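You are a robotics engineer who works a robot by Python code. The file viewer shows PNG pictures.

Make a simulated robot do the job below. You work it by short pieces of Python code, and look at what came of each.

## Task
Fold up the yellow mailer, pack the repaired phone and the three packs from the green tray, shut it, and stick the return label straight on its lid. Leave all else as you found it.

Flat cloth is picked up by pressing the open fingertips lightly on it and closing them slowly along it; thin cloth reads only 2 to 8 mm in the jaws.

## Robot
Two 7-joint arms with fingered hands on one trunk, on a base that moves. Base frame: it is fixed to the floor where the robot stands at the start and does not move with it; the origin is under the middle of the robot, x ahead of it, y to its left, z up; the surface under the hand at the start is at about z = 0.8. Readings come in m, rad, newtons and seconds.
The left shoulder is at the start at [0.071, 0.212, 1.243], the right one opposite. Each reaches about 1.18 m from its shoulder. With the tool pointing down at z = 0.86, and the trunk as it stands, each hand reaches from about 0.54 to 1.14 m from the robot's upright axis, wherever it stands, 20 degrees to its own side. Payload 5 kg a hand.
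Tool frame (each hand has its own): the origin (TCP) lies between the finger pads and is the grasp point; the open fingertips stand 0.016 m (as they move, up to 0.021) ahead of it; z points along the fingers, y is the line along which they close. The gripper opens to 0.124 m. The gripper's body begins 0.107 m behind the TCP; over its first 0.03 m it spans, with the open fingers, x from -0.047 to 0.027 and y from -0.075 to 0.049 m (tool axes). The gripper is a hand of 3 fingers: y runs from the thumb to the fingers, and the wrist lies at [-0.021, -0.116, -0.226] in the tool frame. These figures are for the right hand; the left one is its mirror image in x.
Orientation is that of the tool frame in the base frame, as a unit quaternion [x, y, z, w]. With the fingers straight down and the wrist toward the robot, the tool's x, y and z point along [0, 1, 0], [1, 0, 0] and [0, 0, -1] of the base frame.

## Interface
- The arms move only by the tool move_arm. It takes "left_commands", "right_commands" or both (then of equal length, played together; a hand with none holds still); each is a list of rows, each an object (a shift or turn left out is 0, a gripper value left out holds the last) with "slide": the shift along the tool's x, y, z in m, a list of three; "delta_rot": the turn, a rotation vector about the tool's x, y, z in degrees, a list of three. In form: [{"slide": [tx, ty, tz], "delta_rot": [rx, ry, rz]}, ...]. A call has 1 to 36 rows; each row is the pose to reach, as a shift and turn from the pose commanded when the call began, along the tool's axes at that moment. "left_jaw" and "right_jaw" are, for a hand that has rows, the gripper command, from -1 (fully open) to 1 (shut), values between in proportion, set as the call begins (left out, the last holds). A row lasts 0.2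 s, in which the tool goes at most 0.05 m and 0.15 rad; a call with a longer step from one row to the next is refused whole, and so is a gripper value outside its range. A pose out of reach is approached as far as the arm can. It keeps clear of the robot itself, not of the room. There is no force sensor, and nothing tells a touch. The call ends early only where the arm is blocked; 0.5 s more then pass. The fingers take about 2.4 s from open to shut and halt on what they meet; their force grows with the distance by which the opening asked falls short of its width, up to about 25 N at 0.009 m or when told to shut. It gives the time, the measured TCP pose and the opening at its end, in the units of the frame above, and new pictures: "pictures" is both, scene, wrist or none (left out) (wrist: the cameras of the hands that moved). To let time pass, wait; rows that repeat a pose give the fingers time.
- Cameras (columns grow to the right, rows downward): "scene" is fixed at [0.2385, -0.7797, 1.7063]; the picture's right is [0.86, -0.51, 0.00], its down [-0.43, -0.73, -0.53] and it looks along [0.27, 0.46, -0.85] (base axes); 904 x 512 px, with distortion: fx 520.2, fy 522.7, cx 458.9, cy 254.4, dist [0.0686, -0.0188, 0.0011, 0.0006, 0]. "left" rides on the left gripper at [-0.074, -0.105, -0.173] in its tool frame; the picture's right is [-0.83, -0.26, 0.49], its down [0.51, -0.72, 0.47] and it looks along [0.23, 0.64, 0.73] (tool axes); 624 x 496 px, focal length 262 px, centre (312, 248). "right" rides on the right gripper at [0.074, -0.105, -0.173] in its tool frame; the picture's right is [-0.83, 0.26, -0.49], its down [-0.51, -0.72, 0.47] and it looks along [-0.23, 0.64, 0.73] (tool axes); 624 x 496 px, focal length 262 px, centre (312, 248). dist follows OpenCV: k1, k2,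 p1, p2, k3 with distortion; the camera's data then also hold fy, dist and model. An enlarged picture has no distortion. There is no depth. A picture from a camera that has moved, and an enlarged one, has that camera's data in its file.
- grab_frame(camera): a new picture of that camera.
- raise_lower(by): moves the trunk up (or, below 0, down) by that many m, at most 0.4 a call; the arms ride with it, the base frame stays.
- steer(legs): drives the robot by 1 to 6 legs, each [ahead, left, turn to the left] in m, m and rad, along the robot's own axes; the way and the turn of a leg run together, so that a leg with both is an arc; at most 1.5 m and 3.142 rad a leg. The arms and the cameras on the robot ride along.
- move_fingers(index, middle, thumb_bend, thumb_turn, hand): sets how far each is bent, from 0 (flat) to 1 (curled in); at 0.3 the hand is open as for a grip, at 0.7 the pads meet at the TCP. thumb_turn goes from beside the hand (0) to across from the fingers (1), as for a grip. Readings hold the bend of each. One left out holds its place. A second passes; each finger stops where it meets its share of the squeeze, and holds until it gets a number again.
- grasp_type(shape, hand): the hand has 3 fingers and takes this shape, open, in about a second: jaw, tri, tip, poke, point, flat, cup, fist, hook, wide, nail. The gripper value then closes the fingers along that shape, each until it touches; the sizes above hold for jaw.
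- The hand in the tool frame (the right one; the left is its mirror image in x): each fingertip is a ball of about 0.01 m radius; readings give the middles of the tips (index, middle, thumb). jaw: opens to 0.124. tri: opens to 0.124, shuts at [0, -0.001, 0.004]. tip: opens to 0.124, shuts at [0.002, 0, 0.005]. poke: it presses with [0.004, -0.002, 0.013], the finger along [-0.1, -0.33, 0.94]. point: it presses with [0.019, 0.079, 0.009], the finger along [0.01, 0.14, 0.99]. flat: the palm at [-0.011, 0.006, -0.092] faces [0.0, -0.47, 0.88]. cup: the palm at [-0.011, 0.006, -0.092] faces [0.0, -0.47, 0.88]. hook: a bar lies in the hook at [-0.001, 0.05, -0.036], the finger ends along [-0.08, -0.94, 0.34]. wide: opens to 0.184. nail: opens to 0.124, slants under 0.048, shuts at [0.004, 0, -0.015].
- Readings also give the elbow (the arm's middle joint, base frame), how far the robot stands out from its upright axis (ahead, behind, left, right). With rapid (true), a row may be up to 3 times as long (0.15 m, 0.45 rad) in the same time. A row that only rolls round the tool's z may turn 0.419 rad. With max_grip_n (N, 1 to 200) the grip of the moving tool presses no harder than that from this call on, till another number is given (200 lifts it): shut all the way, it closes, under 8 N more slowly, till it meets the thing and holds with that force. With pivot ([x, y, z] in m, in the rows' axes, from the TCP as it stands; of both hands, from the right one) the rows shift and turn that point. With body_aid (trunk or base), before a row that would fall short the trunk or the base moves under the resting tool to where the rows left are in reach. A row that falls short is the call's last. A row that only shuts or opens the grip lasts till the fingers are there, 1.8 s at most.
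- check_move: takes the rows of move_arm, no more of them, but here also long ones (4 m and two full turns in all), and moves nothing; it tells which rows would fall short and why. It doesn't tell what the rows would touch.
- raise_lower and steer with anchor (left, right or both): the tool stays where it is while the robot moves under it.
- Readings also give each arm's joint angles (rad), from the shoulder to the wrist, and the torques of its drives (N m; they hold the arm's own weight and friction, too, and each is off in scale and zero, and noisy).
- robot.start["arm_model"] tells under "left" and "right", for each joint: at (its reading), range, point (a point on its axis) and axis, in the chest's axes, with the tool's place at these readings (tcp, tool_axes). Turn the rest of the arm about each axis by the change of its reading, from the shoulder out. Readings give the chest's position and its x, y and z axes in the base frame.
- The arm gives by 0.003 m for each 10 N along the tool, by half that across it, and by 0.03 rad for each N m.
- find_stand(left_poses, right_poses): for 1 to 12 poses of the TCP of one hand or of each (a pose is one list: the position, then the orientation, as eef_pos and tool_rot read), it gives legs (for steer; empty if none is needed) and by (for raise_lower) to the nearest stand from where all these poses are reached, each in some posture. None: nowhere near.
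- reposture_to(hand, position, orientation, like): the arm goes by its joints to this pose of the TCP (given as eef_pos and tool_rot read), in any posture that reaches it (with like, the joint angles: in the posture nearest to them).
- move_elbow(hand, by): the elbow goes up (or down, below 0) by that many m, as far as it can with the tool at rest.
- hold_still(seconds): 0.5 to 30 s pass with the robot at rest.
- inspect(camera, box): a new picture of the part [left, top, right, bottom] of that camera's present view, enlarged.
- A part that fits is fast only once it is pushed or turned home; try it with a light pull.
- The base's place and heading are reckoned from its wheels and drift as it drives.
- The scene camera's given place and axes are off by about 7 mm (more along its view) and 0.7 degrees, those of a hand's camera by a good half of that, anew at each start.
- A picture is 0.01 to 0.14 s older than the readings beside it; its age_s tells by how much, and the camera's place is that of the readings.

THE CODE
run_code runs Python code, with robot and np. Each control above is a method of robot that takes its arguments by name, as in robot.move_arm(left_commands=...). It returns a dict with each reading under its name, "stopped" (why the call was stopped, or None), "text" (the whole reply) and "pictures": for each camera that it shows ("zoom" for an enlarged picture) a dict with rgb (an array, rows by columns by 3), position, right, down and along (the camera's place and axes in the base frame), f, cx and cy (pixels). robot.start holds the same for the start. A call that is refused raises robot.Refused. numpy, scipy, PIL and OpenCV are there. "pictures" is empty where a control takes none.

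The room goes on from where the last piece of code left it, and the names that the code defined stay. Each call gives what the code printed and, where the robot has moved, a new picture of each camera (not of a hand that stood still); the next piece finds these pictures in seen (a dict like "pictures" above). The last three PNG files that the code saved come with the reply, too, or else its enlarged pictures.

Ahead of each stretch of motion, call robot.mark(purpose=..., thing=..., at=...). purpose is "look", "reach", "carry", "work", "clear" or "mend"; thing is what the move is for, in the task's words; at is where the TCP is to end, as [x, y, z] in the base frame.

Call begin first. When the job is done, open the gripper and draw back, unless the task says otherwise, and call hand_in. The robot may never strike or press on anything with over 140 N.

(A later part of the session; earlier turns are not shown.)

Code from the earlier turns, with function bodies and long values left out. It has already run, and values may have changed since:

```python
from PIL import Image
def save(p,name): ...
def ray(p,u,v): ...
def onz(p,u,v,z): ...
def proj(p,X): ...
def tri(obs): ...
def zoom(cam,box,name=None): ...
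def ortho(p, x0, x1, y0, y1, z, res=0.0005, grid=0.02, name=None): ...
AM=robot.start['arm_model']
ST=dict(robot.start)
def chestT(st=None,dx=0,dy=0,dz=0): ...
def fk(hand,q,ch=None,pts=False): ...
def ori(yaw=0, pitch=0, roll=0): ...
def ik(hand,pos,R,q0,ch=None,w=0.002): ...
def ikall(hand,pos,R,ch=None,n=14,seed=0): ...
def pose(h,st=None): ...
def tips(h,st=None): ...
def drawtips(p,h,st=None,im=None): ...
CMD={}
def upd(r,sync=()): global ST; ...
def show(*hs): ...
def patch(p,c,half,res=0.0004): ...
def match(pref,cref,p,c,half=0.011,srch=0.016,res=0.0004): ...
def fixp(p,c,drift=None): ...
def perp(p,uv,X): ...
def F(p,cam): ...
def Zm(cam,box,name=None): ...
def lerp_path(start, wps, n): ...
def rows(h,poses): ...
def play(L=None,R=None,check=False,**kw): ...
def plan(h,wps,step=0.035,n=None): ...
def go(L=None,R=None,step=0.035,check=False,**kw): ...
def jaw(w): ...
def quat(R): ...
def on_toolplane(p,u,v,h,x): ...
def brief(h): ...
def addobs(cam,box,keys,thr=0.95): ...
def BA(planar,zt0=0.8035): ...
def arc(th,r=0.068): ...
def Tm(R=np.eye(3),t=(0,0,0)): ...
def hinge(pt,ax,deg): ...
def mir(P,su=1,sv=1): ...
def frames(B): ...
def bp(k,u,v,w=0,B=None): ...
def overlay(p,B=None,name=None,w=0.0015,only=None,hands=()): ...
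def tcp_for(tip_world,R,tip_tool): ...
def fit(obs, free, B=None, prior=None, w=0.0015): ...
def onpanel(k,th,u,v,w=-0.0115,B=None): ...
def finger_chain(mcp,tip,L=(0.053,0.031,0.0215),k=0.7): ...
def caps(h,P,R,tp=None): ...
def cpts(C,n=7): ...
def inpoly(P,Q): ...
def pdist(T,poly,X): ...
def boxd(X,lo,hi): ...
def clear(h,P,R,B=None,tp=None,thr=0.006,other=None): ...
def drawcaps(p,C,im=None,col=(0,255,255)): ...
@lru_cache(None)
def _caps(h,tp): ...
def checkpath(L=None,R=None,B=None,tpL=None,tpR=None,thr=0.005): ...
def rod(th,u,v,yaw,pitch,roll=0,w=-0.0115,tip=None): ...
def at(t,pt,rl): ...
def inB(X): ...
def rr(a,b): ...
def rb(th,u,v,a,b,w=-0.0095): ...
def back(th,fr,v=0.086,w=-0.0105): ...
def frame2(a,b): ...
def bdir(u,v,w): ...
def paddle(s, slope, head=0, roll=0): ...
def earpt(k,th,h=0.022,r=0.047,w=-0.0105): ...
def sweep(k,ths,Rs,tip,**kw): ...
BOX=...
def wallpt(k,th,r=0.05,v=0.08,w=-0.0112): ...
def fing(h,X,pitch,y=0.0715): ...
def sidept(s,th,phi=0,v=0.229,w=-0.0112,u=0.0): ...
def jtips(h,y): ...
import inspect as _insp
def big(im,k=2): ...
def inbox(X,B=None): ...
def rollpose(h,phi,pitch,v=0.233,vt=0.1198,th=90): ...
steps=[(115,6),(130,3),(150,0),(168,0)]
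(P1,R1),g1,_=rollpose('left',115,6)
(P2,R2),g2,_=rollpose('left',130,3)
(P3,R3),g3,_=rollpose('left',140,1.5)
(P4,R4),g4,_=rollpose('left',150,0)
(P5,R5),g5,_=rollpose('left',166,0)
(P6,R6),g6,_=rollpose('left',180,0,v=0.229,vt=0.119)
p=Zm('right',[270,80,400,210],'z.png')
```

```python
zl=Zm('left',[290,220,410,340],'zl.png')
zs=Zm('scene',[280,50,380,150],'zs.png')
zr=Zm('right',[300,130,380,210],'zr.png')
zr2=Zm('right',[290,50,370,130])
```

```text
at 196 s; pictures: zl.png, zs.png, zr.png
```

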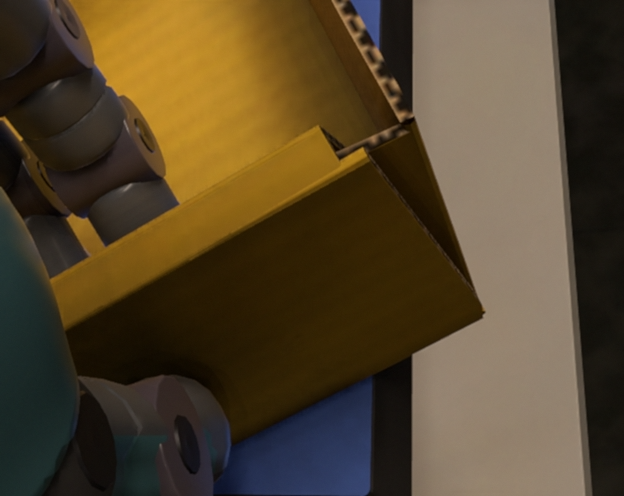

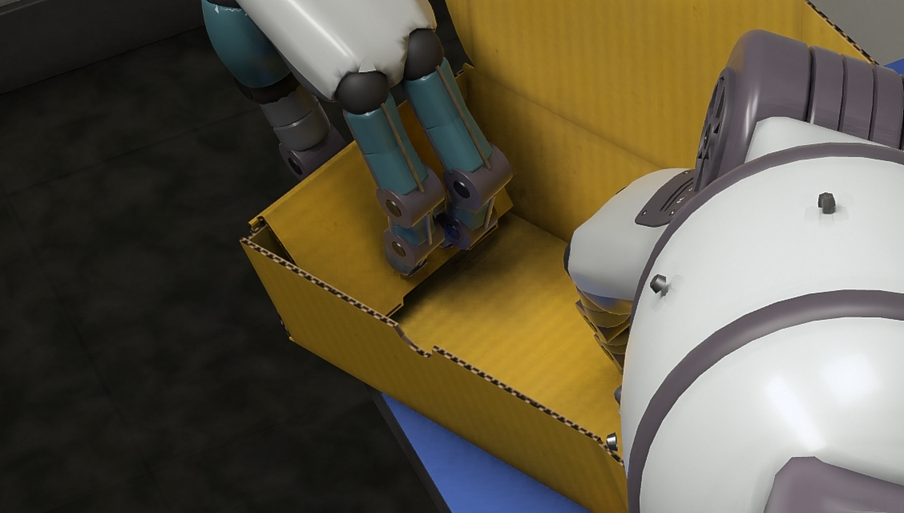

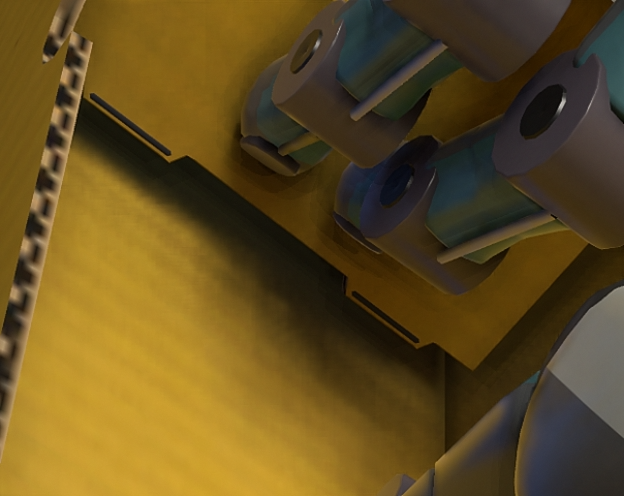

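```python
W=-0.0015
obs=[(zl,'oL',-0.063,0.1765,365,150,W),(zl,'oL',-0.063,0.1075,483,315,W),(zl,'iL',-0.0585,0.183,320,126,W),
(zr,'iL',0.0555,0.2485,473,369,W),(zr,'iL',-0.02,0.2485,188,156,W),(zr,'iL',0.02,0.2485,347,277,W),(zr,'iL',0.044,0.2485,434,343,W),(zr,'iL',-0.022,0.2515,170,162,W),(zr,'iL',0.042,0.2515,418,348,W),
(zs,'F',-0.1295,0.105,241,241,W),(zs,'F',-0.0615,0.105,290,339,W),(zs,'iL',-0.0585,0.183,260,212,W),(zs,'iL',-0.02,0.2485,404,296,W),(zl,'F',-0.1295,0.105,414,118,W)]
B1=fit(obs,['x','y','yaw','oL','rL','iL','F'],{**BOX,'rL':75,'iL':80})
overlay(zl,B1,'zl.png',w=W);overlay(zs,B1,'zs.png',w=W);overlay(zr2,B1,'zr.png',w=W)
```

```text
{'x': 0.4836, 'y': 0.1716, 'yaw': 23.9256, 'oL': 88.667, 'rL': 72.5443, 'iL': 76.5902, 'F': 82.0159} res mm [1.6 0.8 1.  0.5 0.9 0.6 0.4 0.6 0.2 2.5 0.4 1.3 2.1 1.5]
at 196 s; pictures: zl.png, zs.png, zr.png
```

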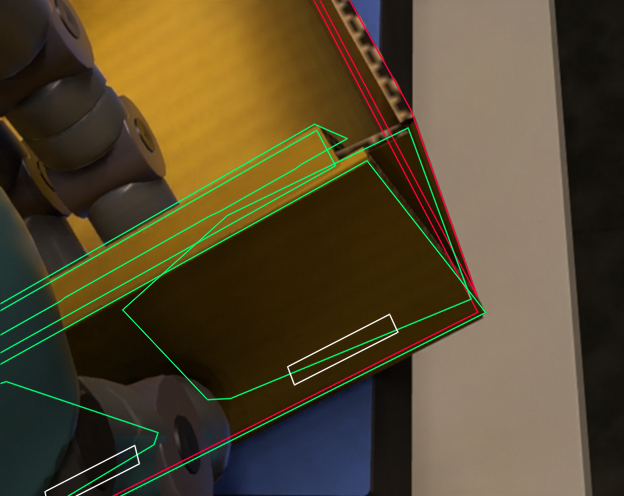

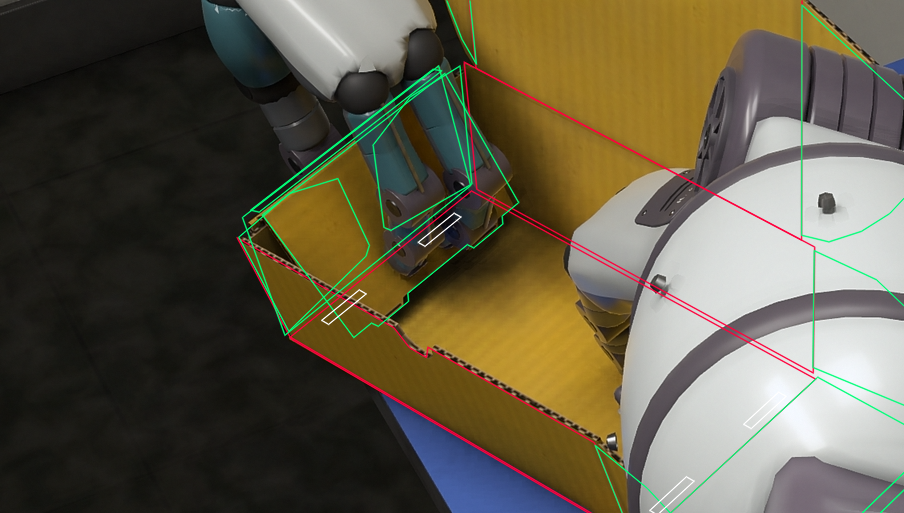

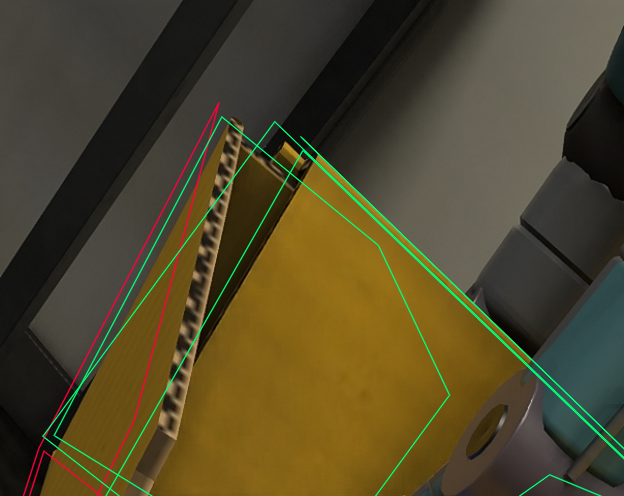

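```python
BOX.update(x=B1['x'],y=B1['y'],yaw=B1['yaw']+0.4,oL=89,rL=74,iL=75,F=82)
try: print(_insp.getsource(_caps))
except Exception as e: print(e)
for n,a,b,r in caps('right',np.zeros(3),np.eye(3),jtips('right',0.0715)): print(n,a.round(3),b.round(3),r)
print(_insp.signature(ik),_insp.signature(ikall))
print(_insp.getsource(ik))
```

```text
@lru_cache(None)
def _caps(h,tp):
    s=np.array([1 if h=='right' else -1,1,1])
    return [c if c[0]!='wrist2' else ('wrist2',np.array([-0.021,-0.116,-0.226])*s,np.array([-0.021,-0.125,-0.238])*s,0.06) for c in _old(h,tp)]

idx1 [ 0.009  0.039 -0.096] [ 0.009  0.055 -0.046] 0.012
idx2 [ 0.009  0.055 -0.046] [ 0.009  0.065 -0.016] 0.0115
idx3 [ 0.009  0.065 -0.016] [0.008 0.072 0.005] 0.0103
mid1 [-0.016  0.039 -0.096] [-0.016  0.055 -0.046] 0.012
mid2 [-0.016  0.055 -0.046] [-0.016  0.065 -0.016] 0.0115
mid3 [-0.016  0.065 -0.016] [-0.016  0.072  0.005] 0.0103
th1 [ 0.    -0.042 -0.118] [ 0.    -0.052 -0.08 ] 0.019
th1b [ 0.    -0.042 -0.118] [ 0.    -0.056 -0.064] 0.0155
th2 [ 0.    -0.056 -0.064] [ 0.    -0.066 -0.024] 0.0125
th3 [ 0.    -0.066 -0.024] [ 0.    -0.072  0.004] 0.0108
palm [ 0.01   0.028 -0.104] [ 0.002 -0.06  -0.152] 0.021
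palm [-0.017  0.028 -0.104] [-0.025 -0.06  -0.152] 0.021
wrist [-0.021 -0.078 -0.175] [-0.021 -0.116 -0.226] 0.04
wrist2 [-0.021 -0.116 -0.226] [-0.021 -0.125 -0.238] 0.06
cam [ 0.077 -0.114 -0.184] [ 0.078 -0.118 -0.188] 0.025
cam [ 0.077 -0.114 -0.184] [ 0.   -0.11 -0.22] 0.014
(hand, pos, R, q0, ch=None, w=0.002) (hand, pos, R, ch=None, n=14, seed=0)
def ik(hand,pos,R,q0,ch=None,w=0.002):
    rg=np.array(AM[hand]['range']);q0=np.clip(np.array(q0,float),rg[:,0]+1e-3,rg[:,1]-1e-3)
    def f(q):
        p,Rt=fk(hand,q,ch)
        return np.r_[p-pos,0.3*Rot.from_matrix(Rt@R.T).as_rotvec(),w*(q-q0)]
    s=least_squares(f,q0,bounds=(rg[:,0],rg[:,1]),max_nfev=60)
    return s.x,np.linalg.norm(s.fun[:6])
at 196 s; pictures: none, as the robot has not moved
```

```python
Y=BOX['yaw']
def wtips(h,y):
    s=1 if h=='left' else -1
    z=0.005 if y<=0.072 else np.interp(y,[0.072,0.085,0.103],[0.005,-0.003,-0.02])
    return [[-s*0.0085,y,z],[s*0.0158,y,z],[0,-y-0.001,z-0.001]]
def earpose(th,roll,h=0.03,r=0.044,wF=-0.0115,wB=-0.0115,pitch=0):
    a=earpt('eFR',th,h=h,r=r,w=wF);b=earpt('eBR',th,h=h,r=r,w=wB)
    R=ori(Y,pitch,roll);y=np.linalg.norm(a-b)/2;z=wtips('right',y)[0][2]
    return tcp_for((a+b)/2,R,[-0.003,0,z]),R,y
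for th,roll in [(-8,55),(15,55),(40,55),(65,55),(90,50),(115,40),(140,30),(163,25)]:
    P,R,y=earpose(th,roll);B={**BOX,'eFR':th,'eBR':th}
    print(th,roll,inbox(P).round(4),'y',round(y,4),clear('right',P,R,B,wtips('right',y),0.004,caps('left',*CMD['left'])))
    q,e=ik('right',P,R,ST['right_joint_angles'] if 'right_joint_angles' in ST else [1.826, 0.525, -1.714, 1.66, 1.756, -0.757, -0.885]);print('     ',q.round(2),round(e,4))
print(AM['right']['range']);print([k for k in ST])
```

```text
-8 55 [[ 0.0002 -0.1437  0.0284]] y 0.0833 {'th2~eFR': -5.0, 'th3~eFR': -4.9, 'idx2~eBR': -10.3, 'idx3~eBR': -8.9, 'mid2~eBR': -1.4, 'mid3~eBR': -3.3}
      [ 1.71  0.75 -1.76  1.67  2.37 -0.24 -0.03] 0.0
15 55 [[ 0.0003 -0.1528  0.0351]] y 0.0657 {'th2~eFR': -0.3, 'th3~eFR': -1.4, 'idx2~eBR': -2.7, 'idx3~eBR': -3.4, 'mid3~eBR': 3.2}
      [ 1.71  0.76 -1.75  1.67  2.37 -0.26 -0.03] 0.0
40 55 [[ 0.0003 -0.1484  0.0379]] y 0.0467 {'th3~eFR': -1.0, 'idx3~eBR': -5.7}
      [ 1.72  0.75 -1.76  1.68  2.37 -0.25 -0.02] 0.0
65 55 [[ 0.0003 -0.1364  0.0402]] y 0.0313 {'th3~eFR': -1.4, 'idx3~eBR': -6.9}
      [ 1.75  0.74 -1.8   1.7   2.38 -0.22 -0.01] 0.0
90 50 [[ 0.0003 -0.1184  0.0417]] y 0.0224 {'th3~eFR': -2.0, 'idx3~eBR': -7.8}
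      [ 1.95  0.67 -2.04  1.75  2.47 -0.08 -0.02] 0.0
115 40 [[ 0.0003 -0.0977  0.042 ]] y 0.0217 {'th3~eFR': -2.6, 'idx2~eBR': -2.2, 'idx3~eBR': -7.9}
      [ 1.4   0.67 -1.27  1.82  1.15 -0.67  0.85] 0.0001
140 30 [[ 0.0003 -0.0785  0.041 ]] y 0.0293 {'th2~eFR': -1.6, 'th3~eFR': -2.7, 'idx2~eBR': -7.7, 'idx3~eBR': -6.5}
      [ 1.36  0.59 -1.19  1.88  0.92 -0.89  0.93] 0.0001
163 25 [[ 0.0003 -0.0656  0.039 ]] y 0.0423 {'th2~eFR': -5.6, 'th3~eFR': -3.9, 'idx2~eBR': -7.0, 'idx3~eBR': -5.8, 'mid1~eBR': 3.2, 'mid2~eBR': -2.0, 'mid3~eBR': -0.8}
      [ 1.35  0.55 -1.19  1.9   0.82 -0.99  0.95] 0.0001
[[-1.15192, 2.96706], [-0.40143, 2.56563], [-2.56563, 2.56563], [0.03491, 2.51327], [-2.86234, 2.86234], [-2.00713, 2.00713], [-3.00197, 3.00197]]
['stopped', 'text', 'clock', 'left_eef_pos', 'left_tool_rot', 'left_finger_gap', 'left_shape', 'left_bend', 'left_fingertips', 'left_joint angles', 'left_joint torques', 'left_elbow', 'right_eef_pos', 'right_tool_rot', 'right_finger_gap', 'right_shape', 'right_bend', 'right_fingertips', 'right_joint angles', 'right_joint torques', 'right_elbow', 'trunk travel left (down, up)', 'robot x, y, heading', 'stands out', 'chest position', 'chest axes', 'pictures', 'arm_model', "left joints allow a turn about the tool's z of", "right joints allow a turn about the tool's z of"]
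at 196 s; pictures: none, as the robot has not moved
```

```python
q0=ST['right_joint angles']
print('squeeze')
for roll in (35,45,55,65,75):
  for (v,h) in ((-0.100,0.04),(-0.104,0.045)):
    R=ori(Y,0,roll);y=0.0735
    P=tcp_for(bp('base',0,v,h),R,[0.0,0,0.004]);B={**BOX,'eFR':87,'eBR':87,'F':89,'B':89}
    q,e=ik('right',P,R,q0)
    print(roll,v,h,clear('right',P,R,B,wtips('right',y),0.004,caps('left',*CMD['left'])),q.round(2),round(e,4))
print('ears')
for th,roll in [(-8,30),(15,30),(40,30),(65,30),(90,30),(115,28),(140,25),(163,20)]:
    P,R,y=earpose(th,roll,h=0.036);B={**BOX,'eFR':th,'eBR':th}
    q,e=ik('right',P,R,q0)
    print(th,roll,inbox(P).round(4),'y',round(y,4),clear('right',P,R,B,wtips('right',y),0.004,caps('left',*CMD['left'])),q.round(2))
```

```text
squeeze
35 -0.1 0.04 {'th2~F': -2.0, 'th3~F': -3.3, 'idx2~B': -9.9, 'idx3~B': -8.0, 'mid3~B': 2.1, 'idx2~lid': -2.9, 'idx3~lid': -1.7, 'th2~eFR': -2.0, 'th3~eFR': -3.3, 'idx2~eBR': -9.9, 'idx3~eBR': -8.0, 'mid3~eBR': 2.1, 'idx1~dR': -6.9, 'idx2~dR': -11.5, 'idx3~dR': -1.0} [ 1.4   0.66 -1.24  1.85  1.06 -0.76  0.88] 0.0001
35 -0.104 0.045 {'th2~F': 1.7, 'th3~F': -1.6, 'idx2~B': -7.8, 'idx3~B': -6.6, 'idx2~lid': -1.2, 'idx3~lid': -0.7, 'th2~eFR': 1.9, 'th3~eFR': -1.6, 'idx2~eBR': -7.8, 'idx3~eBR': -6.6, 'idx1~dR': -6.8, 'idx2~dR': -12.6, 'idx3~dR': -4.5} [ 1.41  0.67 -1.25  1.85  1.07 -0.76  0.88] 0.0001
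45 -0.1 0.04 {'th2~F': 1.6, 'th3~F': -2.4, 'idx2~B': -7.9, 'idx3~B': -6.7, 'mid3~B': 1.3, 'idx2~lid': 0.6, 'idx3~lid': 1.8, 'th2~eFR': 1.6, 'th3~eFR': -2.4, 'idx2~eBR': -7.9, 'idx3~eBR': -6.7, 'mid3~eBR': 1.3, 'idx1~dR': -5.8, 'idx2~dR': -6.8, 'idx3~dR': 0.9} [ 1.46  0.7  -1.36  1.79  1.3  -0.54  0.79] 0.0001
45 -0.104 0.045 {'th3~F': -1.0, 'idx2~B': -4.8, 'idx3~B': -5.1, 'mid3~B': 3.5, 'idx2~lid': 2.4, 'idx3~lid': 2.0, 'th3~eFR': -1.0, 'idx2~eBR': -4.8, 'idx3~eBR': -5.1, 'mid3~eBR': 3.5, 'idx1~dR': -6.4, 'idx2~dR': -8.2, 'idx3~dR': -2.7} [ 1.48  0.71 -1.38  1.8   1.32 -0.53  0.79] 0.0001
55 -0.1 0.04 {'th3~F': -2.0, 'idx2~B': -5.2, 'idx3~B': -5.4, 'mid3~B': 0.4, 'th3~eFR': -2.0, 'idx2~eBR': -5.2, 'idx3~eBR': -5.4, 'mid3~eBR': 0.4, 'idx1~dR': 0.8, 'idx2~dR': -1.1, 'idx3~dR': 3.4} [ 1.82  0.69 -1.9   1.73  2.44 -0.13 -0.02] 0.0
55 -0.104 0.045 {'th3~F': -0.8, 'idx2~B': -1.6, 'idx3~B': -4.0, 'mid3~B': 2.2, 'th3~eFR': -0.8, 'idx2~eBR': -1.6, 'idx3~eBR': -4.0, 'mid3~eBR': 2.2, 'idx1~dR': -0.3, 'idx2~dR': -2.6, 'idx3~dR': -0.3} [ 1.82  0.7  -1.9   1.74  2.44 -0.13 -0.01] 0.0
65 -0.1 0.04 {'th3~F': -1.7, 'idx2~B': -2.4, 'idx3~B': -4.5, 'mid3~B': -0.4, 'th3~eFR': -1.7, 'idx2~eBR': -2.4, 'idx3~eBR': -4.5, 'mid3~eBR': -0.4} [ 1.53  0.72 -1.57  1.67  2.46 -0.29 -0.11] 0.0
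65 -0.104 0.045 {'th3~F': -0.7, 'idx2~B': 1.4, 'idx3~B': -3.1, 'mid3~B': 1.0, 'th3~eFR': -0.7, 'idx2~eBR': 1.4, 'idx3~eBR': -3.1, 'mid3~eBR': 1.0, 'idx2~dR': 1.6, 'idx3~dR': 2.8} [ 1.54  0.73 -1.57  1.67  2.47 -0.29 -0.11] 0.0
75 -0.1 0.04 {'th3~F': -1.4, 'idx2~B': 0.2, 'idx3~B': -3.8, 'mid3~B': -1.2, 'th3~eFR': -1.4, 'idx2~eBR': 0.2, 'idx3~eBR': -3.8, 'mid3~eBR': -1.2} [ 1.34  0.69 -1.35  1.59  2.59 -0.42 -0.24] 0.0
75 -0.104 0.045 {'th3~F': -0.5, 'idx2~B': 4.0, 'idx3~B': -2.5, 'mid3~B': 0.1, 'th3~eFR': -0.5, 'idx2~eBR': 4.0, 'idx3~eBR': -2.5, 'mid3~eBR': 0.1} [ 1.35  0.7  -1.35  1.6   2.59 -0.42 -0.24] 0.0
ears
-8 30 [[ 0.0003 -0.1431  0.0323]] y 0.0841 {'th2~eFR': -4.0, 'th3~eFR': -4.4, 'idx2~eBR': -8.7, 'idx3~eBR': -7.5, 'mid2~eBR': -4.8, 'mid3~eBR': -4.6} [ 1.44  0.7  -1.28  1.83  1.06 -0.77  0.83]
15 30 [[ 0.0003 -0.1503  0.0415]] y 0.0665 {'th2~eFR': -2.8, 'th3~eFR': -4.2, 'idx2~eBR': -6.1, 'idx3~eBR': -5.3, 'mid2~eBR': 3.3, 'mid3~eBR': 3.0} [ 1.47  0.71 -1.3   1.83  1.09 -0.76  0.83]
40 30 [[ 0.0003 -0.146   0.0443]] y 0.0476 {'th3~eFR': -1.6, 'idx2~eBR': 1.2, 'idx3~eBR': -7.4} [ 1.47  0.71 -1.29  1.84  1.08 -0.77  0.84]
65 30 [[ 0.0004 -0.1339  0.0466]] y 0.0322 {'th3~eFR': -2.4, 'idx2~eBR': 0.7, 'idx3~eBR': -9.7} [ 1.45  0.69 -1.27  1.85  1.05 -0.8   0.86]
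90 30 [[ 0.0004 -0.1164  0.0479]] y 0.0233 {'th3~eFR': -2.9, 'idx2~eBR': -2.5, 'idx3~eBR': -10.3} [ 1.42  0.66 -1.24  1.86  1.01 -0.83  0.89]
115 28 [[ 0.0004 -0.0965  0.048 ]] y 0.0226 {'th2~eFR': 3.5, 'th3~eFR': -3.1, 'idx2~eBR': -6.4, 'idx3~eBR': -9.2} [ 1.4   0.62 -1.21  1.88  0.93 -0.9   0.92]
140 25 [[ 0.0004 -0.078   0.0469]] y 0.0301 {'th2~eFR': -3.0, 'th3~eFR': -2.8, 'idx2~eBR': -8.7, 'idx3~eBR': -7.5} [ 1.38  0.57 -1.2   1.9   0.85 -0.98  0.95]
163 20 [[ 0.0003 -0.0651  0.0448]] y 0.0432 {'th2~eFR': -5.8, 'th3~eFR': -4.1, 'idx2~eBR': -6.7, 'idx3~eBR': -5.6, 'mid2~eBR': -1.9, 'mid3~eBR': -0.7} [ 1.39  0.53 -1.21  1.91  0.76 -1.08  0.97]
at 196 s; pictures: none, as the robot has not moved
```

```python
def earsolve(th,roll,h=0.03,r=0.041,pen=0.0):
    wF=wB=-0.0125;B={**BOX,'eFR':th,'eBR':th}
    for i in range(8):
        P,R,y=earpose(th,roll,h,r,wF,wB);c=clear('right',P,R,B,wtips('right',y),0.03)
        cF=min([v for k,v in c.items() if k.endswith('eFR') and k.startswith('th')]);cB=min([v for k,v in c.items() if k.endswith('eBR') and k[:2] in('id','mi')])
        wF+=(cF/1000+pen)*0.9;wB+=(cB/1000+pen)*0.9
    return P,R,y
EP={}
for th,roll in [(-8,40),(15,40),(40,40),(65,40),(80,40),(90,40),(105,38),(120,36),(135,34),(150,32),(163,30)]:
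    P,R,y=earsolve(th,roll);EP[th]=(P,R,y);B={**BOX,'eFR':th,'eBR':th}
    print(th,roll,inbox(P).round(4),'y',round(y,4),clear('right',P,R,B,wtips('right',y),0.002,caps('left',*CMD['left'])))
Pc,Rc=pose('right')
Ra=ori(Y,0,40);Pa=bp('base',0.002,-0.147,0.022)
w1=(Pc+[0,0,0.045]+bdir(0,-0.02,0),Rc)
w2=(bp('base',-0.015,-0.19,0.09),ori(Y+40,0,15))
w3=(bp('base',0.0,-0.195,0.075),Ra)
rows1=plan('right',[w1,w2,w3]);print(len(rows1))
checkpath(R=rows1);play(R=rows1,check=True)
for f in (0,0.33,0.66,1):
    P=w3[0]+(Pa-w3[0])*f;print(f,clear('right',P,Ra,BOX,wtips('right',0.103),0.008))
```

```text
-8 40 [[ 0.0033 -0.1339  0.0199]] y 0.0925 {'th2~eFR': 0.0, 'idx2~eBR': -0.0}
15 40 [[ 0.0017 -0.1496  0.0325]] y 0.0752 {'th2~eFR': -0.0, 'th3~eFR': 1.7, 'idx2~eBR': -0.6, 'idx3~eBR': 1.9}
40 40 [[ 0.0039 -0.1473  0.0375]] y 0.0518 {'th3~eFR': 0.1, 'idx3~eBR': 0.0}
65 40 [[ 0.0059 -0.138   0.0399]] y 0.038 {'th3~eFR': 1.2, 'idx3~eBR': -0.8}
80 40 [[ 0.0037 -0.1292  0.0409]] y 0.0349 {'idx3~eBR': -2.6}
90 40 [[ 0.0003 -0.1232  0.0415]] y 0.0329 {'idx3~eBR': -3.3}
105 38 [[-0.0039 -0.1127  0.042 ]] y 0.0272 {'th3~eFR': 1.7, 'idx3~eBR': -2.3}
120 36 [[-0.004  -0.1     0.0421]] y 0.0235 {'th3~eFR': 0.4, 'idx3~eBR': -0.5}
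135 34 [[-0.0024 -0.0877  0.0415]] y 0.0261 {'th3~eFR': 0.1, 'idx2~eBR': 0.0, 'idx3~eBR': 0.0}
150 32 [[-0.0022 -0.0781  0.0407]] y 0.031 {'th2~eFR': -0.0, 'th3~eFR': 1.1, 'idx2~eBR': -0.0, 'idx3~eBR': 1.2}
163 30 [[-0.0004 -0.071   0.0399]] y 0.0367 {'th2~eFR': -0.0, 'th3~eFR': 1.7, 'idx2~eBR': -0.0, 'idx3~eBR': 1.2}
17
every row is in reach
right fingertips at the last pose, as now bent (base frame): [[0.624, 0.023, 0.872], [0.58, -0.05, 0.91], [0.499, -0.035, 0.875]]
0 {}
0.33 {}
0.66 {}
1 {}
at 198 s; pictures: scene
```

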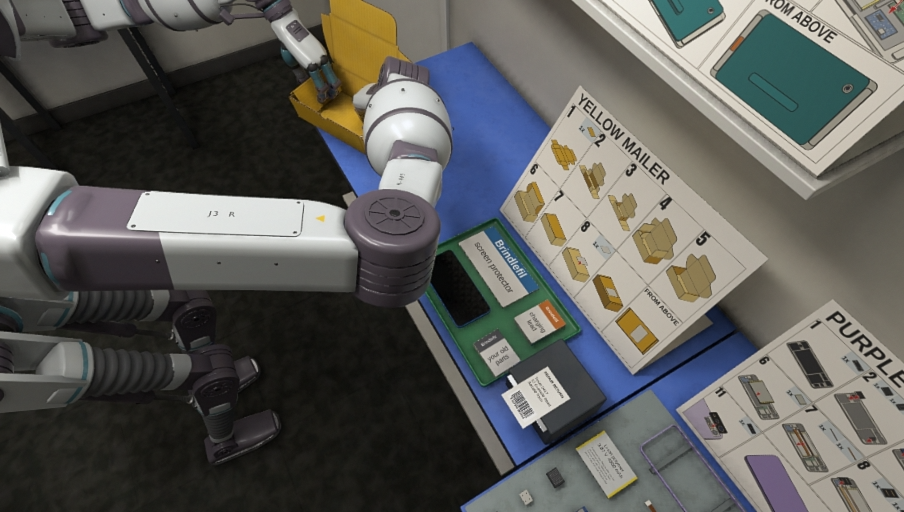

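```python
Pl,Rl=pose('left');PL=(Pl+[0,0,-0.004],CMD['left'][1])
robot.mark(purpose='reach',thing='yellow mailer',at=Pa.tolist())
r=play(L=[PL],R=rows1)
upd(robot.grasp_type(shape='wide',hand='right'))
show('left');show('right')
pr=F(robot.grab_frame(camera='right')['pictures']['right'],'right');Image.fromarray(big(overlay(pr))).save('r.png')
zs=Zm('scene',[280,40,440,200]);overlay(zs,name='zs.png')
```

```text
left pos [0.4435 0.2566 0.8373] err mm [ 1.  -2.4  3.1] rot err [-0.   0.1 -0.1] gap 0.0283 bend [0.64, 0.62, 0.61, 1.0]
   tips [[0.4449, 0.2333, 0.8339], [0.4657, 0.243, 0.8333], [0.4342, 0.2765, 0.8344]] 
   tool tips [[-0.0085, 0.0217, 0.0034], [0.0144, 0.0217, 0.004], [0.0, -0.022, 0.0029]] 
   q [0.745, 0.925, -0.335, 2.035, 1.339, -1.281, -0.548] tq [22.41, 14.88, 11.25, 7.44, 0.49, 1.26, -0.36] elbow [0.0407, 0.5885, 0.9658]
right pos [ 0.5638 -0.0064  0.8747] err mm [-0.3  0.2 -0.9] rot err [ 0.1 -0.3  0.3] gap 0.181 bend [0.16, 0.18, 0.0, 1.0]
   tips [[0.6574, 0.0298, 0.893], [0.6616, 0.0137, 0.8772], [0.476, -0.0599, 0.8875]] 
   tool tips [[0.0067, 0.1003, -0.0175], [-0.016, 0.0973, -0.0159], [-0.0006, -0.102, -0.018]] 
   q [1.915, 0.805, -1.854, 1.773, 1.712, -0.326, 0.574] tq [41.1, 1.74, 19.62, 3.56, -0.04, 1.46, 0.25] elbow [0.2748, -0.5359, 1.1918]
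at 204 s; pictures: scene, right, r.png, zs.png
```

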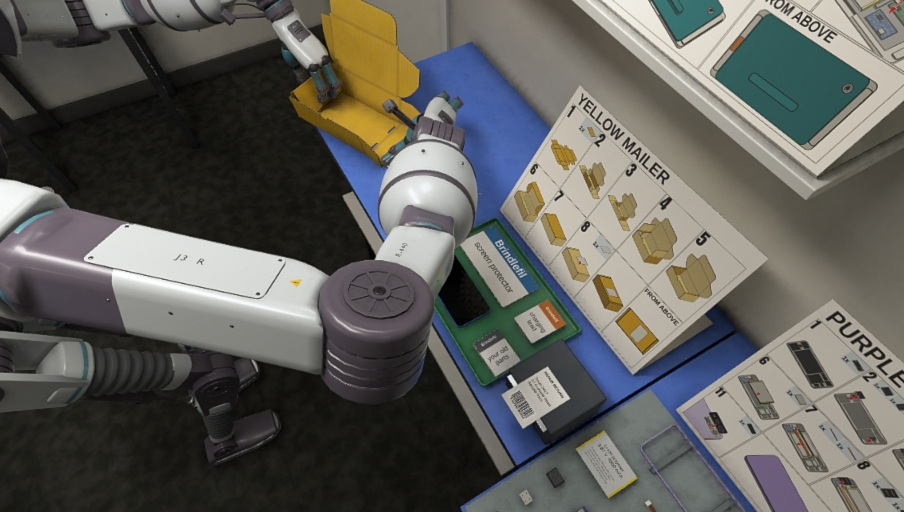

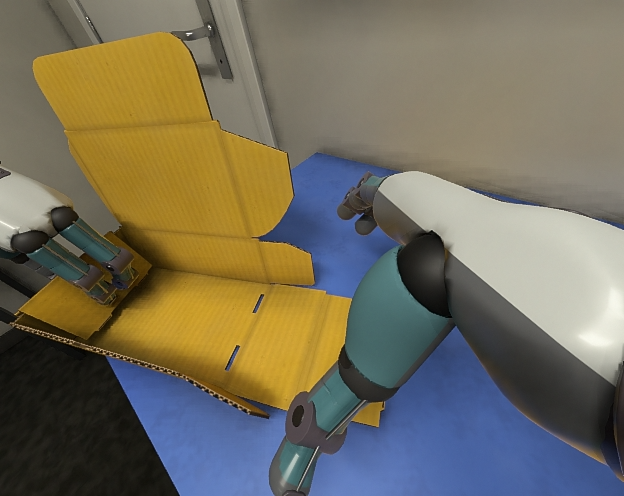

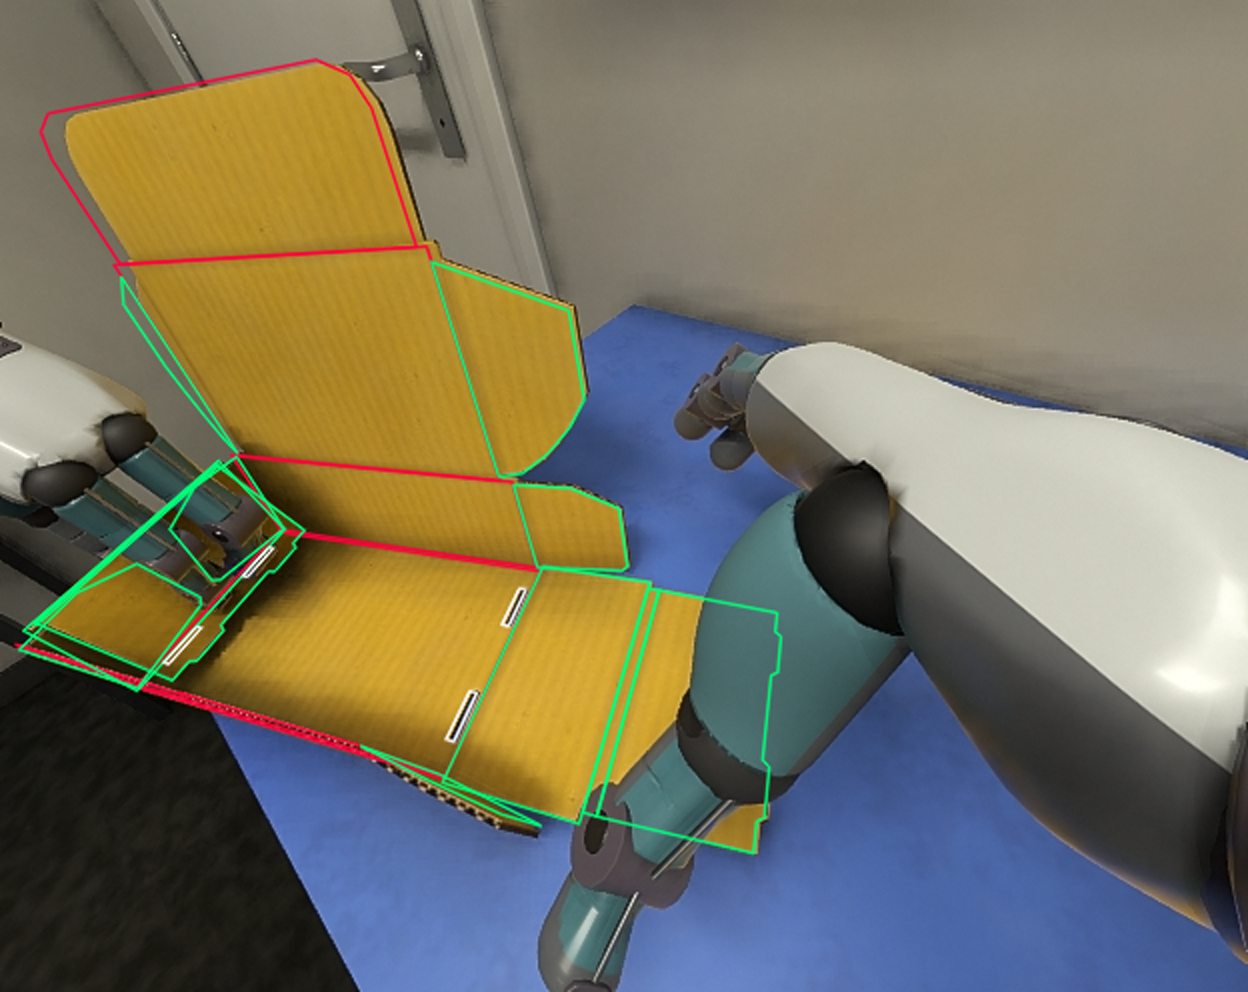

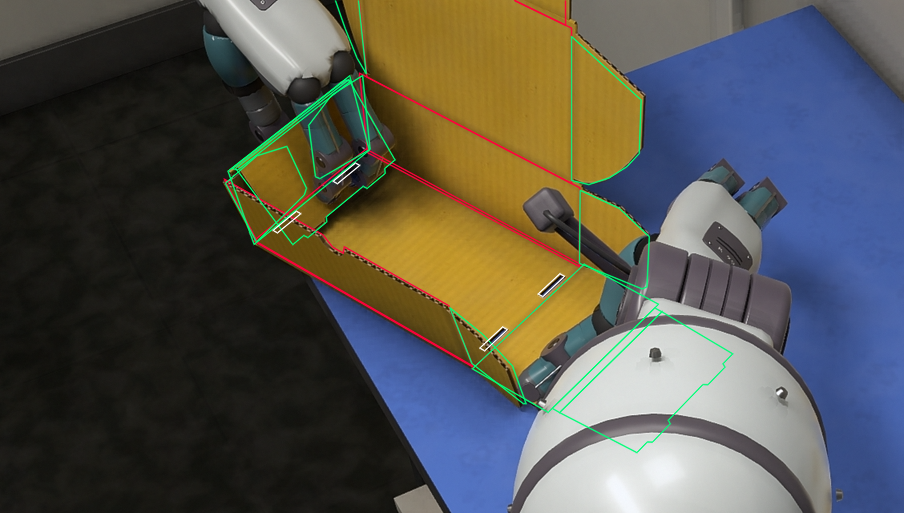

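```python
BOX.update(F=80.5,B=79.5)
def wjaw(y): return float(np.clip(1-2*(2*y-0.0205)/0.184,-1,1))
Pa=bp('base',0.003,-0.147,0.024)
robot.mark(purpose='work',thing='yellow mailer',at=bp('base',0.003,-0.128,0.04).tolist())
r=go(R=[(Pa,Ra)])
show('right')
# close on both ears; the hand follows their arcs
seq=[(0.003,-0.147,0.026),(0.003,-0.148,0.028),(0.003,-0.149,0.031),(0.003,-0.149,0.033),(0.003,-0.149,0.035),(0.003,-0.148,0.037),(0.003,-0.145,0.038),(0.003,-0.140,0.039),(0.002,-0.134,0.040),(0.001,-0.128,0.04)]
r=play(R=[(bp('base',*s),Ra) for s in seq],right_jaw=wjaw(0.028))
show('right');print(inbox(tips('right')).round(4));show('left')
pr=F(robot.grab_frame(camera='right')['pictures']['right'],'right');Image.fromarray(big(overlay(pr,{**BOX,'eFR':85,'eBR':85}))).save('r.png')
zl=Zm('left',[200,90,400,290],'zl.png')
```

```text
right pos [0.5467 0.0376 0.8222] err mm [-0.2 -1.2 -2.7] rot err [ 0.2 -0.   0.4] gap 0.1843 bend [0.15, 0.16, 0.0, 1.0]
   tips [[0.6405, 0.075, 0.8432], [0.6484, 0.0596, 0.8262], [0.4582, -0.0197, 0.8359]] 
   tool tips [[0.0094, 0.1009, -0.0193], [-0.0148, 0.1016, -0.0175], [-0.0025, -0.1043, -0.0203]] 
   q [1.881, 0.707, -1.934, 1.754, 1.442, -0.229, 0.846] tq [41.03, -3.9, 18.09, 5.32, 0.58, 2.01, 0.07] elbow [0.3025, -0.4993, 1.1741]
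right pos [0.5394 0.0549 0.8399] err mm [ 2.1 -0.2 -1.2] rot err [-0.1 -0.2 -0.1] gap 0.0735 bend [0.5, 0.56, 0.59, 1.0]
   tips [[0.5705, 0.0797, 0.8406], [0.5727, 0.0588, 0.8287], [0.5028, 0.0414, 0.835]] 
   tool tips [[0.008, 0.0385, 0.0059], [-0.015, 0.0319, 0.0022], [-0.001, -0.0389, 0.0054]] 
   q [1.871, 0.71, -1.885, 1.798, 1.265, -0.281, 1.03] tq [41.08, -0.97, 19.25, 5.41, 0.0, 2.01, 0.24] elbow [0.2986, -0.4963, 1.1678]
[[ 0.0413 -0.1193  0.0395]
 [ 0.0347 -0.1394  0.0277]
 [-0.0361 -0.1263  0.0339]]
left pos [0.4438 0.2568 0.8372] err mm [ 1.3 -2.2  3. ] rot err [-0.   0.1 -0.2] gap 0.0278 bend [0.64, 0.63, 0.61, 1.0]
   tips [[0.4432, 0.2349, 0.8329], [0.466, 0.2431, 0.8332], [0.4347, 0.2781, 0.8341]] 
   tool tips [[-0.0097, 0.0196, 0.0043], [0.0144, 0.0217, 0.004], [0.0007, -0.0232, 0.0031]] 
   q [0.744, 0.923, -0.337, 2.033, 1.339, -1.283, -0.55] tq [23.3, 13.11, 12.06, 6.78, 0.66, 1.22, -0.27] elbow [0.0402, 0.5832, 0.967]
at 208 s; pictures: scene, right, r.png, zl.png
```

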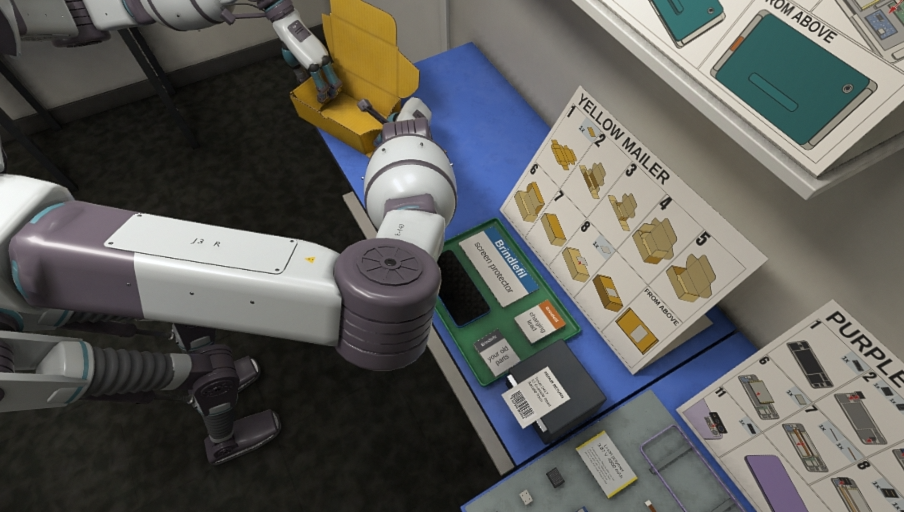

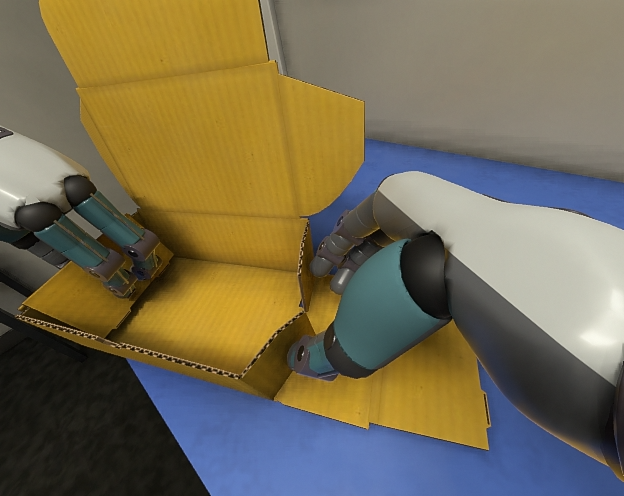

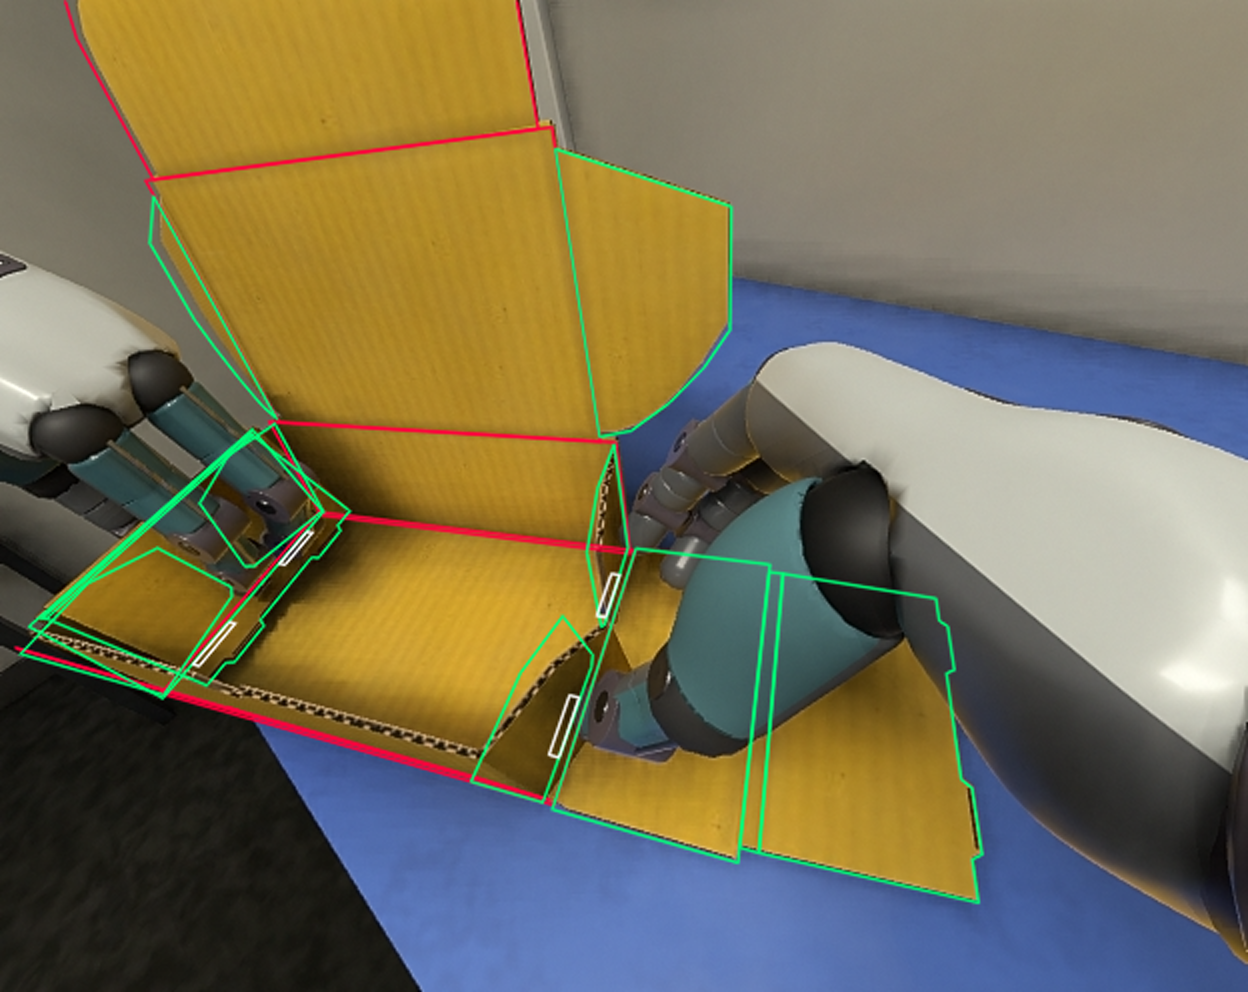

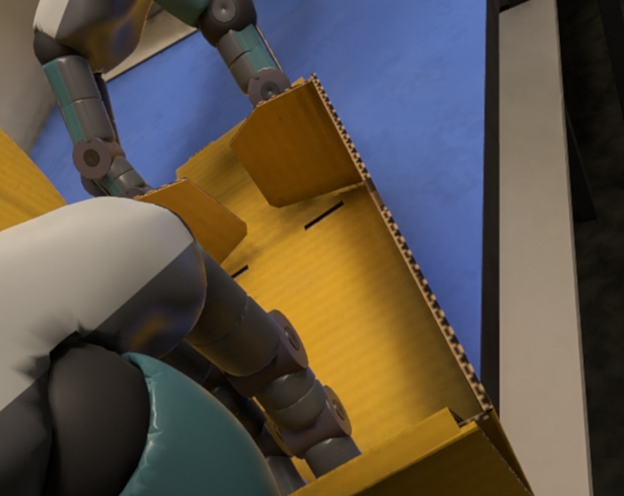

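```python
r=robot.grab_frame(camera='right');print([k for k in r]);upd(r)
show('right');print(inbox(tips('right')).round(4));show('left')
pr=F(r['pictures']['right'],'right')
z=Zm('right',[200,190,400,410],'z.png')
```

```text
['stopped', 'text', 'taken', 'pictures']
right pos [0.5394 0.0549 0.8399] err mm [ 2.1 -0.2 -1.2] rot err [-0.1 -0.2 -0.1] gap 0.0735 bend [0.5, 0.56, 0.59, 1.0]
   tips [[0.5705, 0.0797, 0.8406], [0.5727, 0.0588, 0.8287], [0.5028, 0.0414, 0.835]] 
   tool tips [[0.008, 0.0385, 0.0059], [-0.015, 0.0319, 0.0022], [-0.001, -0.0389, 0.0054]] 
   q [1.871, 0.71, -1.885, 1.798, 1.265, -0.281, 1.03] tq [41.08, -0.97, 19.25, 5.41, 0.0, 2.01, 0.24] elbow [0.2986, -0.4963, 1.1678]
[[ 0.0413 -0.1193  0.0395]
 [ 0.0347 -0.1394  0.0277]
 [-0.0361 -0.1263  0.0339]]
left pos [0.4438 0.2568 0.8372] err mm [ 1.3 -2.2  3. ] rot err [-0.   0.1 -0.2] gap 0.0278 bend [0.64, 0.63, 0.61, 1.0]
   tips [[0.4432, 0.2349, 0.8329], [0.466, 0.2431, 0.8332], [0.4347, 0.2781, 0.8341]] 
   tool tips [[-0.0097, 0.0196, 0.0043], [0.0144, 0.0217, 0.004], [0.0007, -0.0232, 0.0031]] 
   q [0.744, 0.923, -0.337, 2.033, 1.339, -1.283, -0.55] tq [23.3, 13.11, 12.06, 6.78, 0.66, 1.22, -0.27] elbow [0.0402, 0.5832, 0.967]
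at 208 s; pictures: z.png
```

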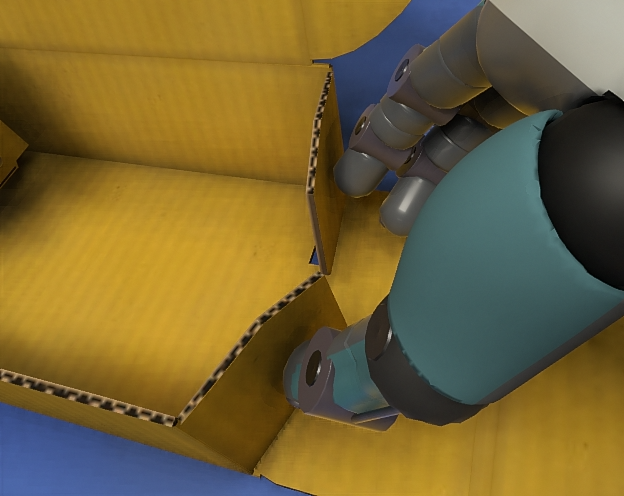

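```python
upd(robot.hold_still(seconds=0.5))
show('right');print(inbox(tips('right')).round(4));print(ST['right_bend'])
```

```text
right pos [0.5388 0.055  0.84  ] err mm [ 1.5 -0.1 -1.1] rot err [ 0.1 -0.2 -0.2] gap 0.0318 bend [0.7, 0.66, 0.62, 1.0]
   tips [[0.5489, 0.0673, 0.845], [0.5605, 0.0536, 0.8288], [0.5279, 0.0504, 0.8426]] 
   tool tips [[0.0086, 0.0143, 0.0008], [-0.0151, 0.0192, 0.0021], [0.0019, -0.0118, -0.0019]] 
   q [1.871, 0.709, -1.885, 1.798, 1.269, -0.278, 1.026] tq [42.03, 0.56, 19.3, 4.77, 0.15, 1.86, 0.24] elbow [0.2986, -0.4963, 1.1678]
[[ 0.0166 -0.1217  0.0439]
 [ 0.0215 -0.1391  0.0278]
 [-0.0095 -0.1285  0.0416]]
[0.7, 0.66, 0.62, 1.0]
at 208 s; pictures: scene, right
```

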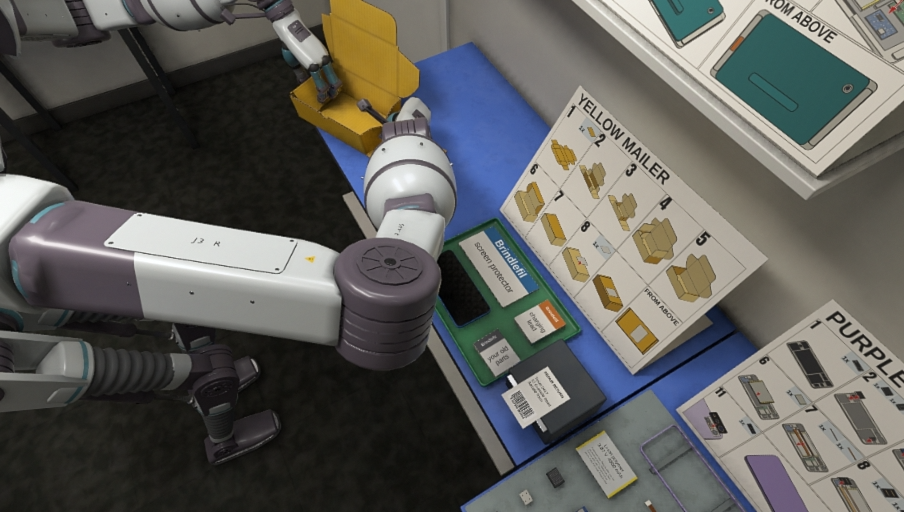

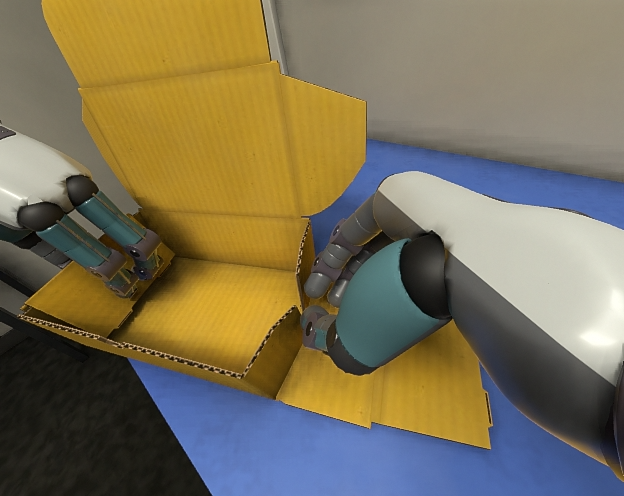

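```python
robot.mark(purpose='work',thing='yellow mailer',at=bp('base',0,-0.071,0.04).tolist())
seq=[(0.0,-0.128,0.038),(-0.001,-0.126,0.037),(-0.002,-0.122,0.037),(-0.003,-0.117,0.037)]
r=play(R=[(bp('base',*s),Ra) for s in seq],right_jaw=wjaw(0.0305))
show('right');print(inbox(tips('right')).round(4));print(ST['right_bend'])
z=Zm('right',[200,190,400,410],'z.png')
```

```text
right pos [0.531  0.0628 0.8381] err mm [ 1.9 -0.7 -0. ] rot err [ 0.1 -0.1 -0.1] gap 0.042 bend [0.55, 0.57, 0.56, 1.0]
   tips [[0.5565, 0.0851, 0.8399], [0.5612, 0.0661, 0.8238], [0.5015, 0.0511, 0.8341]] 
   tool tips [[0.0087, 0.0324, 0.0051], [-0.0164, 0.0289, 0.005], [-0.0014, -0.0317, 0.0039]] 
   q [1.841, 0.707, -1.854, 1.812, 1.199, -0.3, 1.08] tq [39.76, -0.37, 19.54, 6.6, -0.11, 1.77, 0.31] elbow [0.3005, -0.497, 1.1567]
[[ 0.0308 -0.1086  0.0387]
 [ 0.0273 -0.1279  0.0227]
 [-0.0333 -0.117   0.033 ]]
[0.55, 0.57, 0.56, 1.0]
at 210 s; pictures: scene, right, z.png
```

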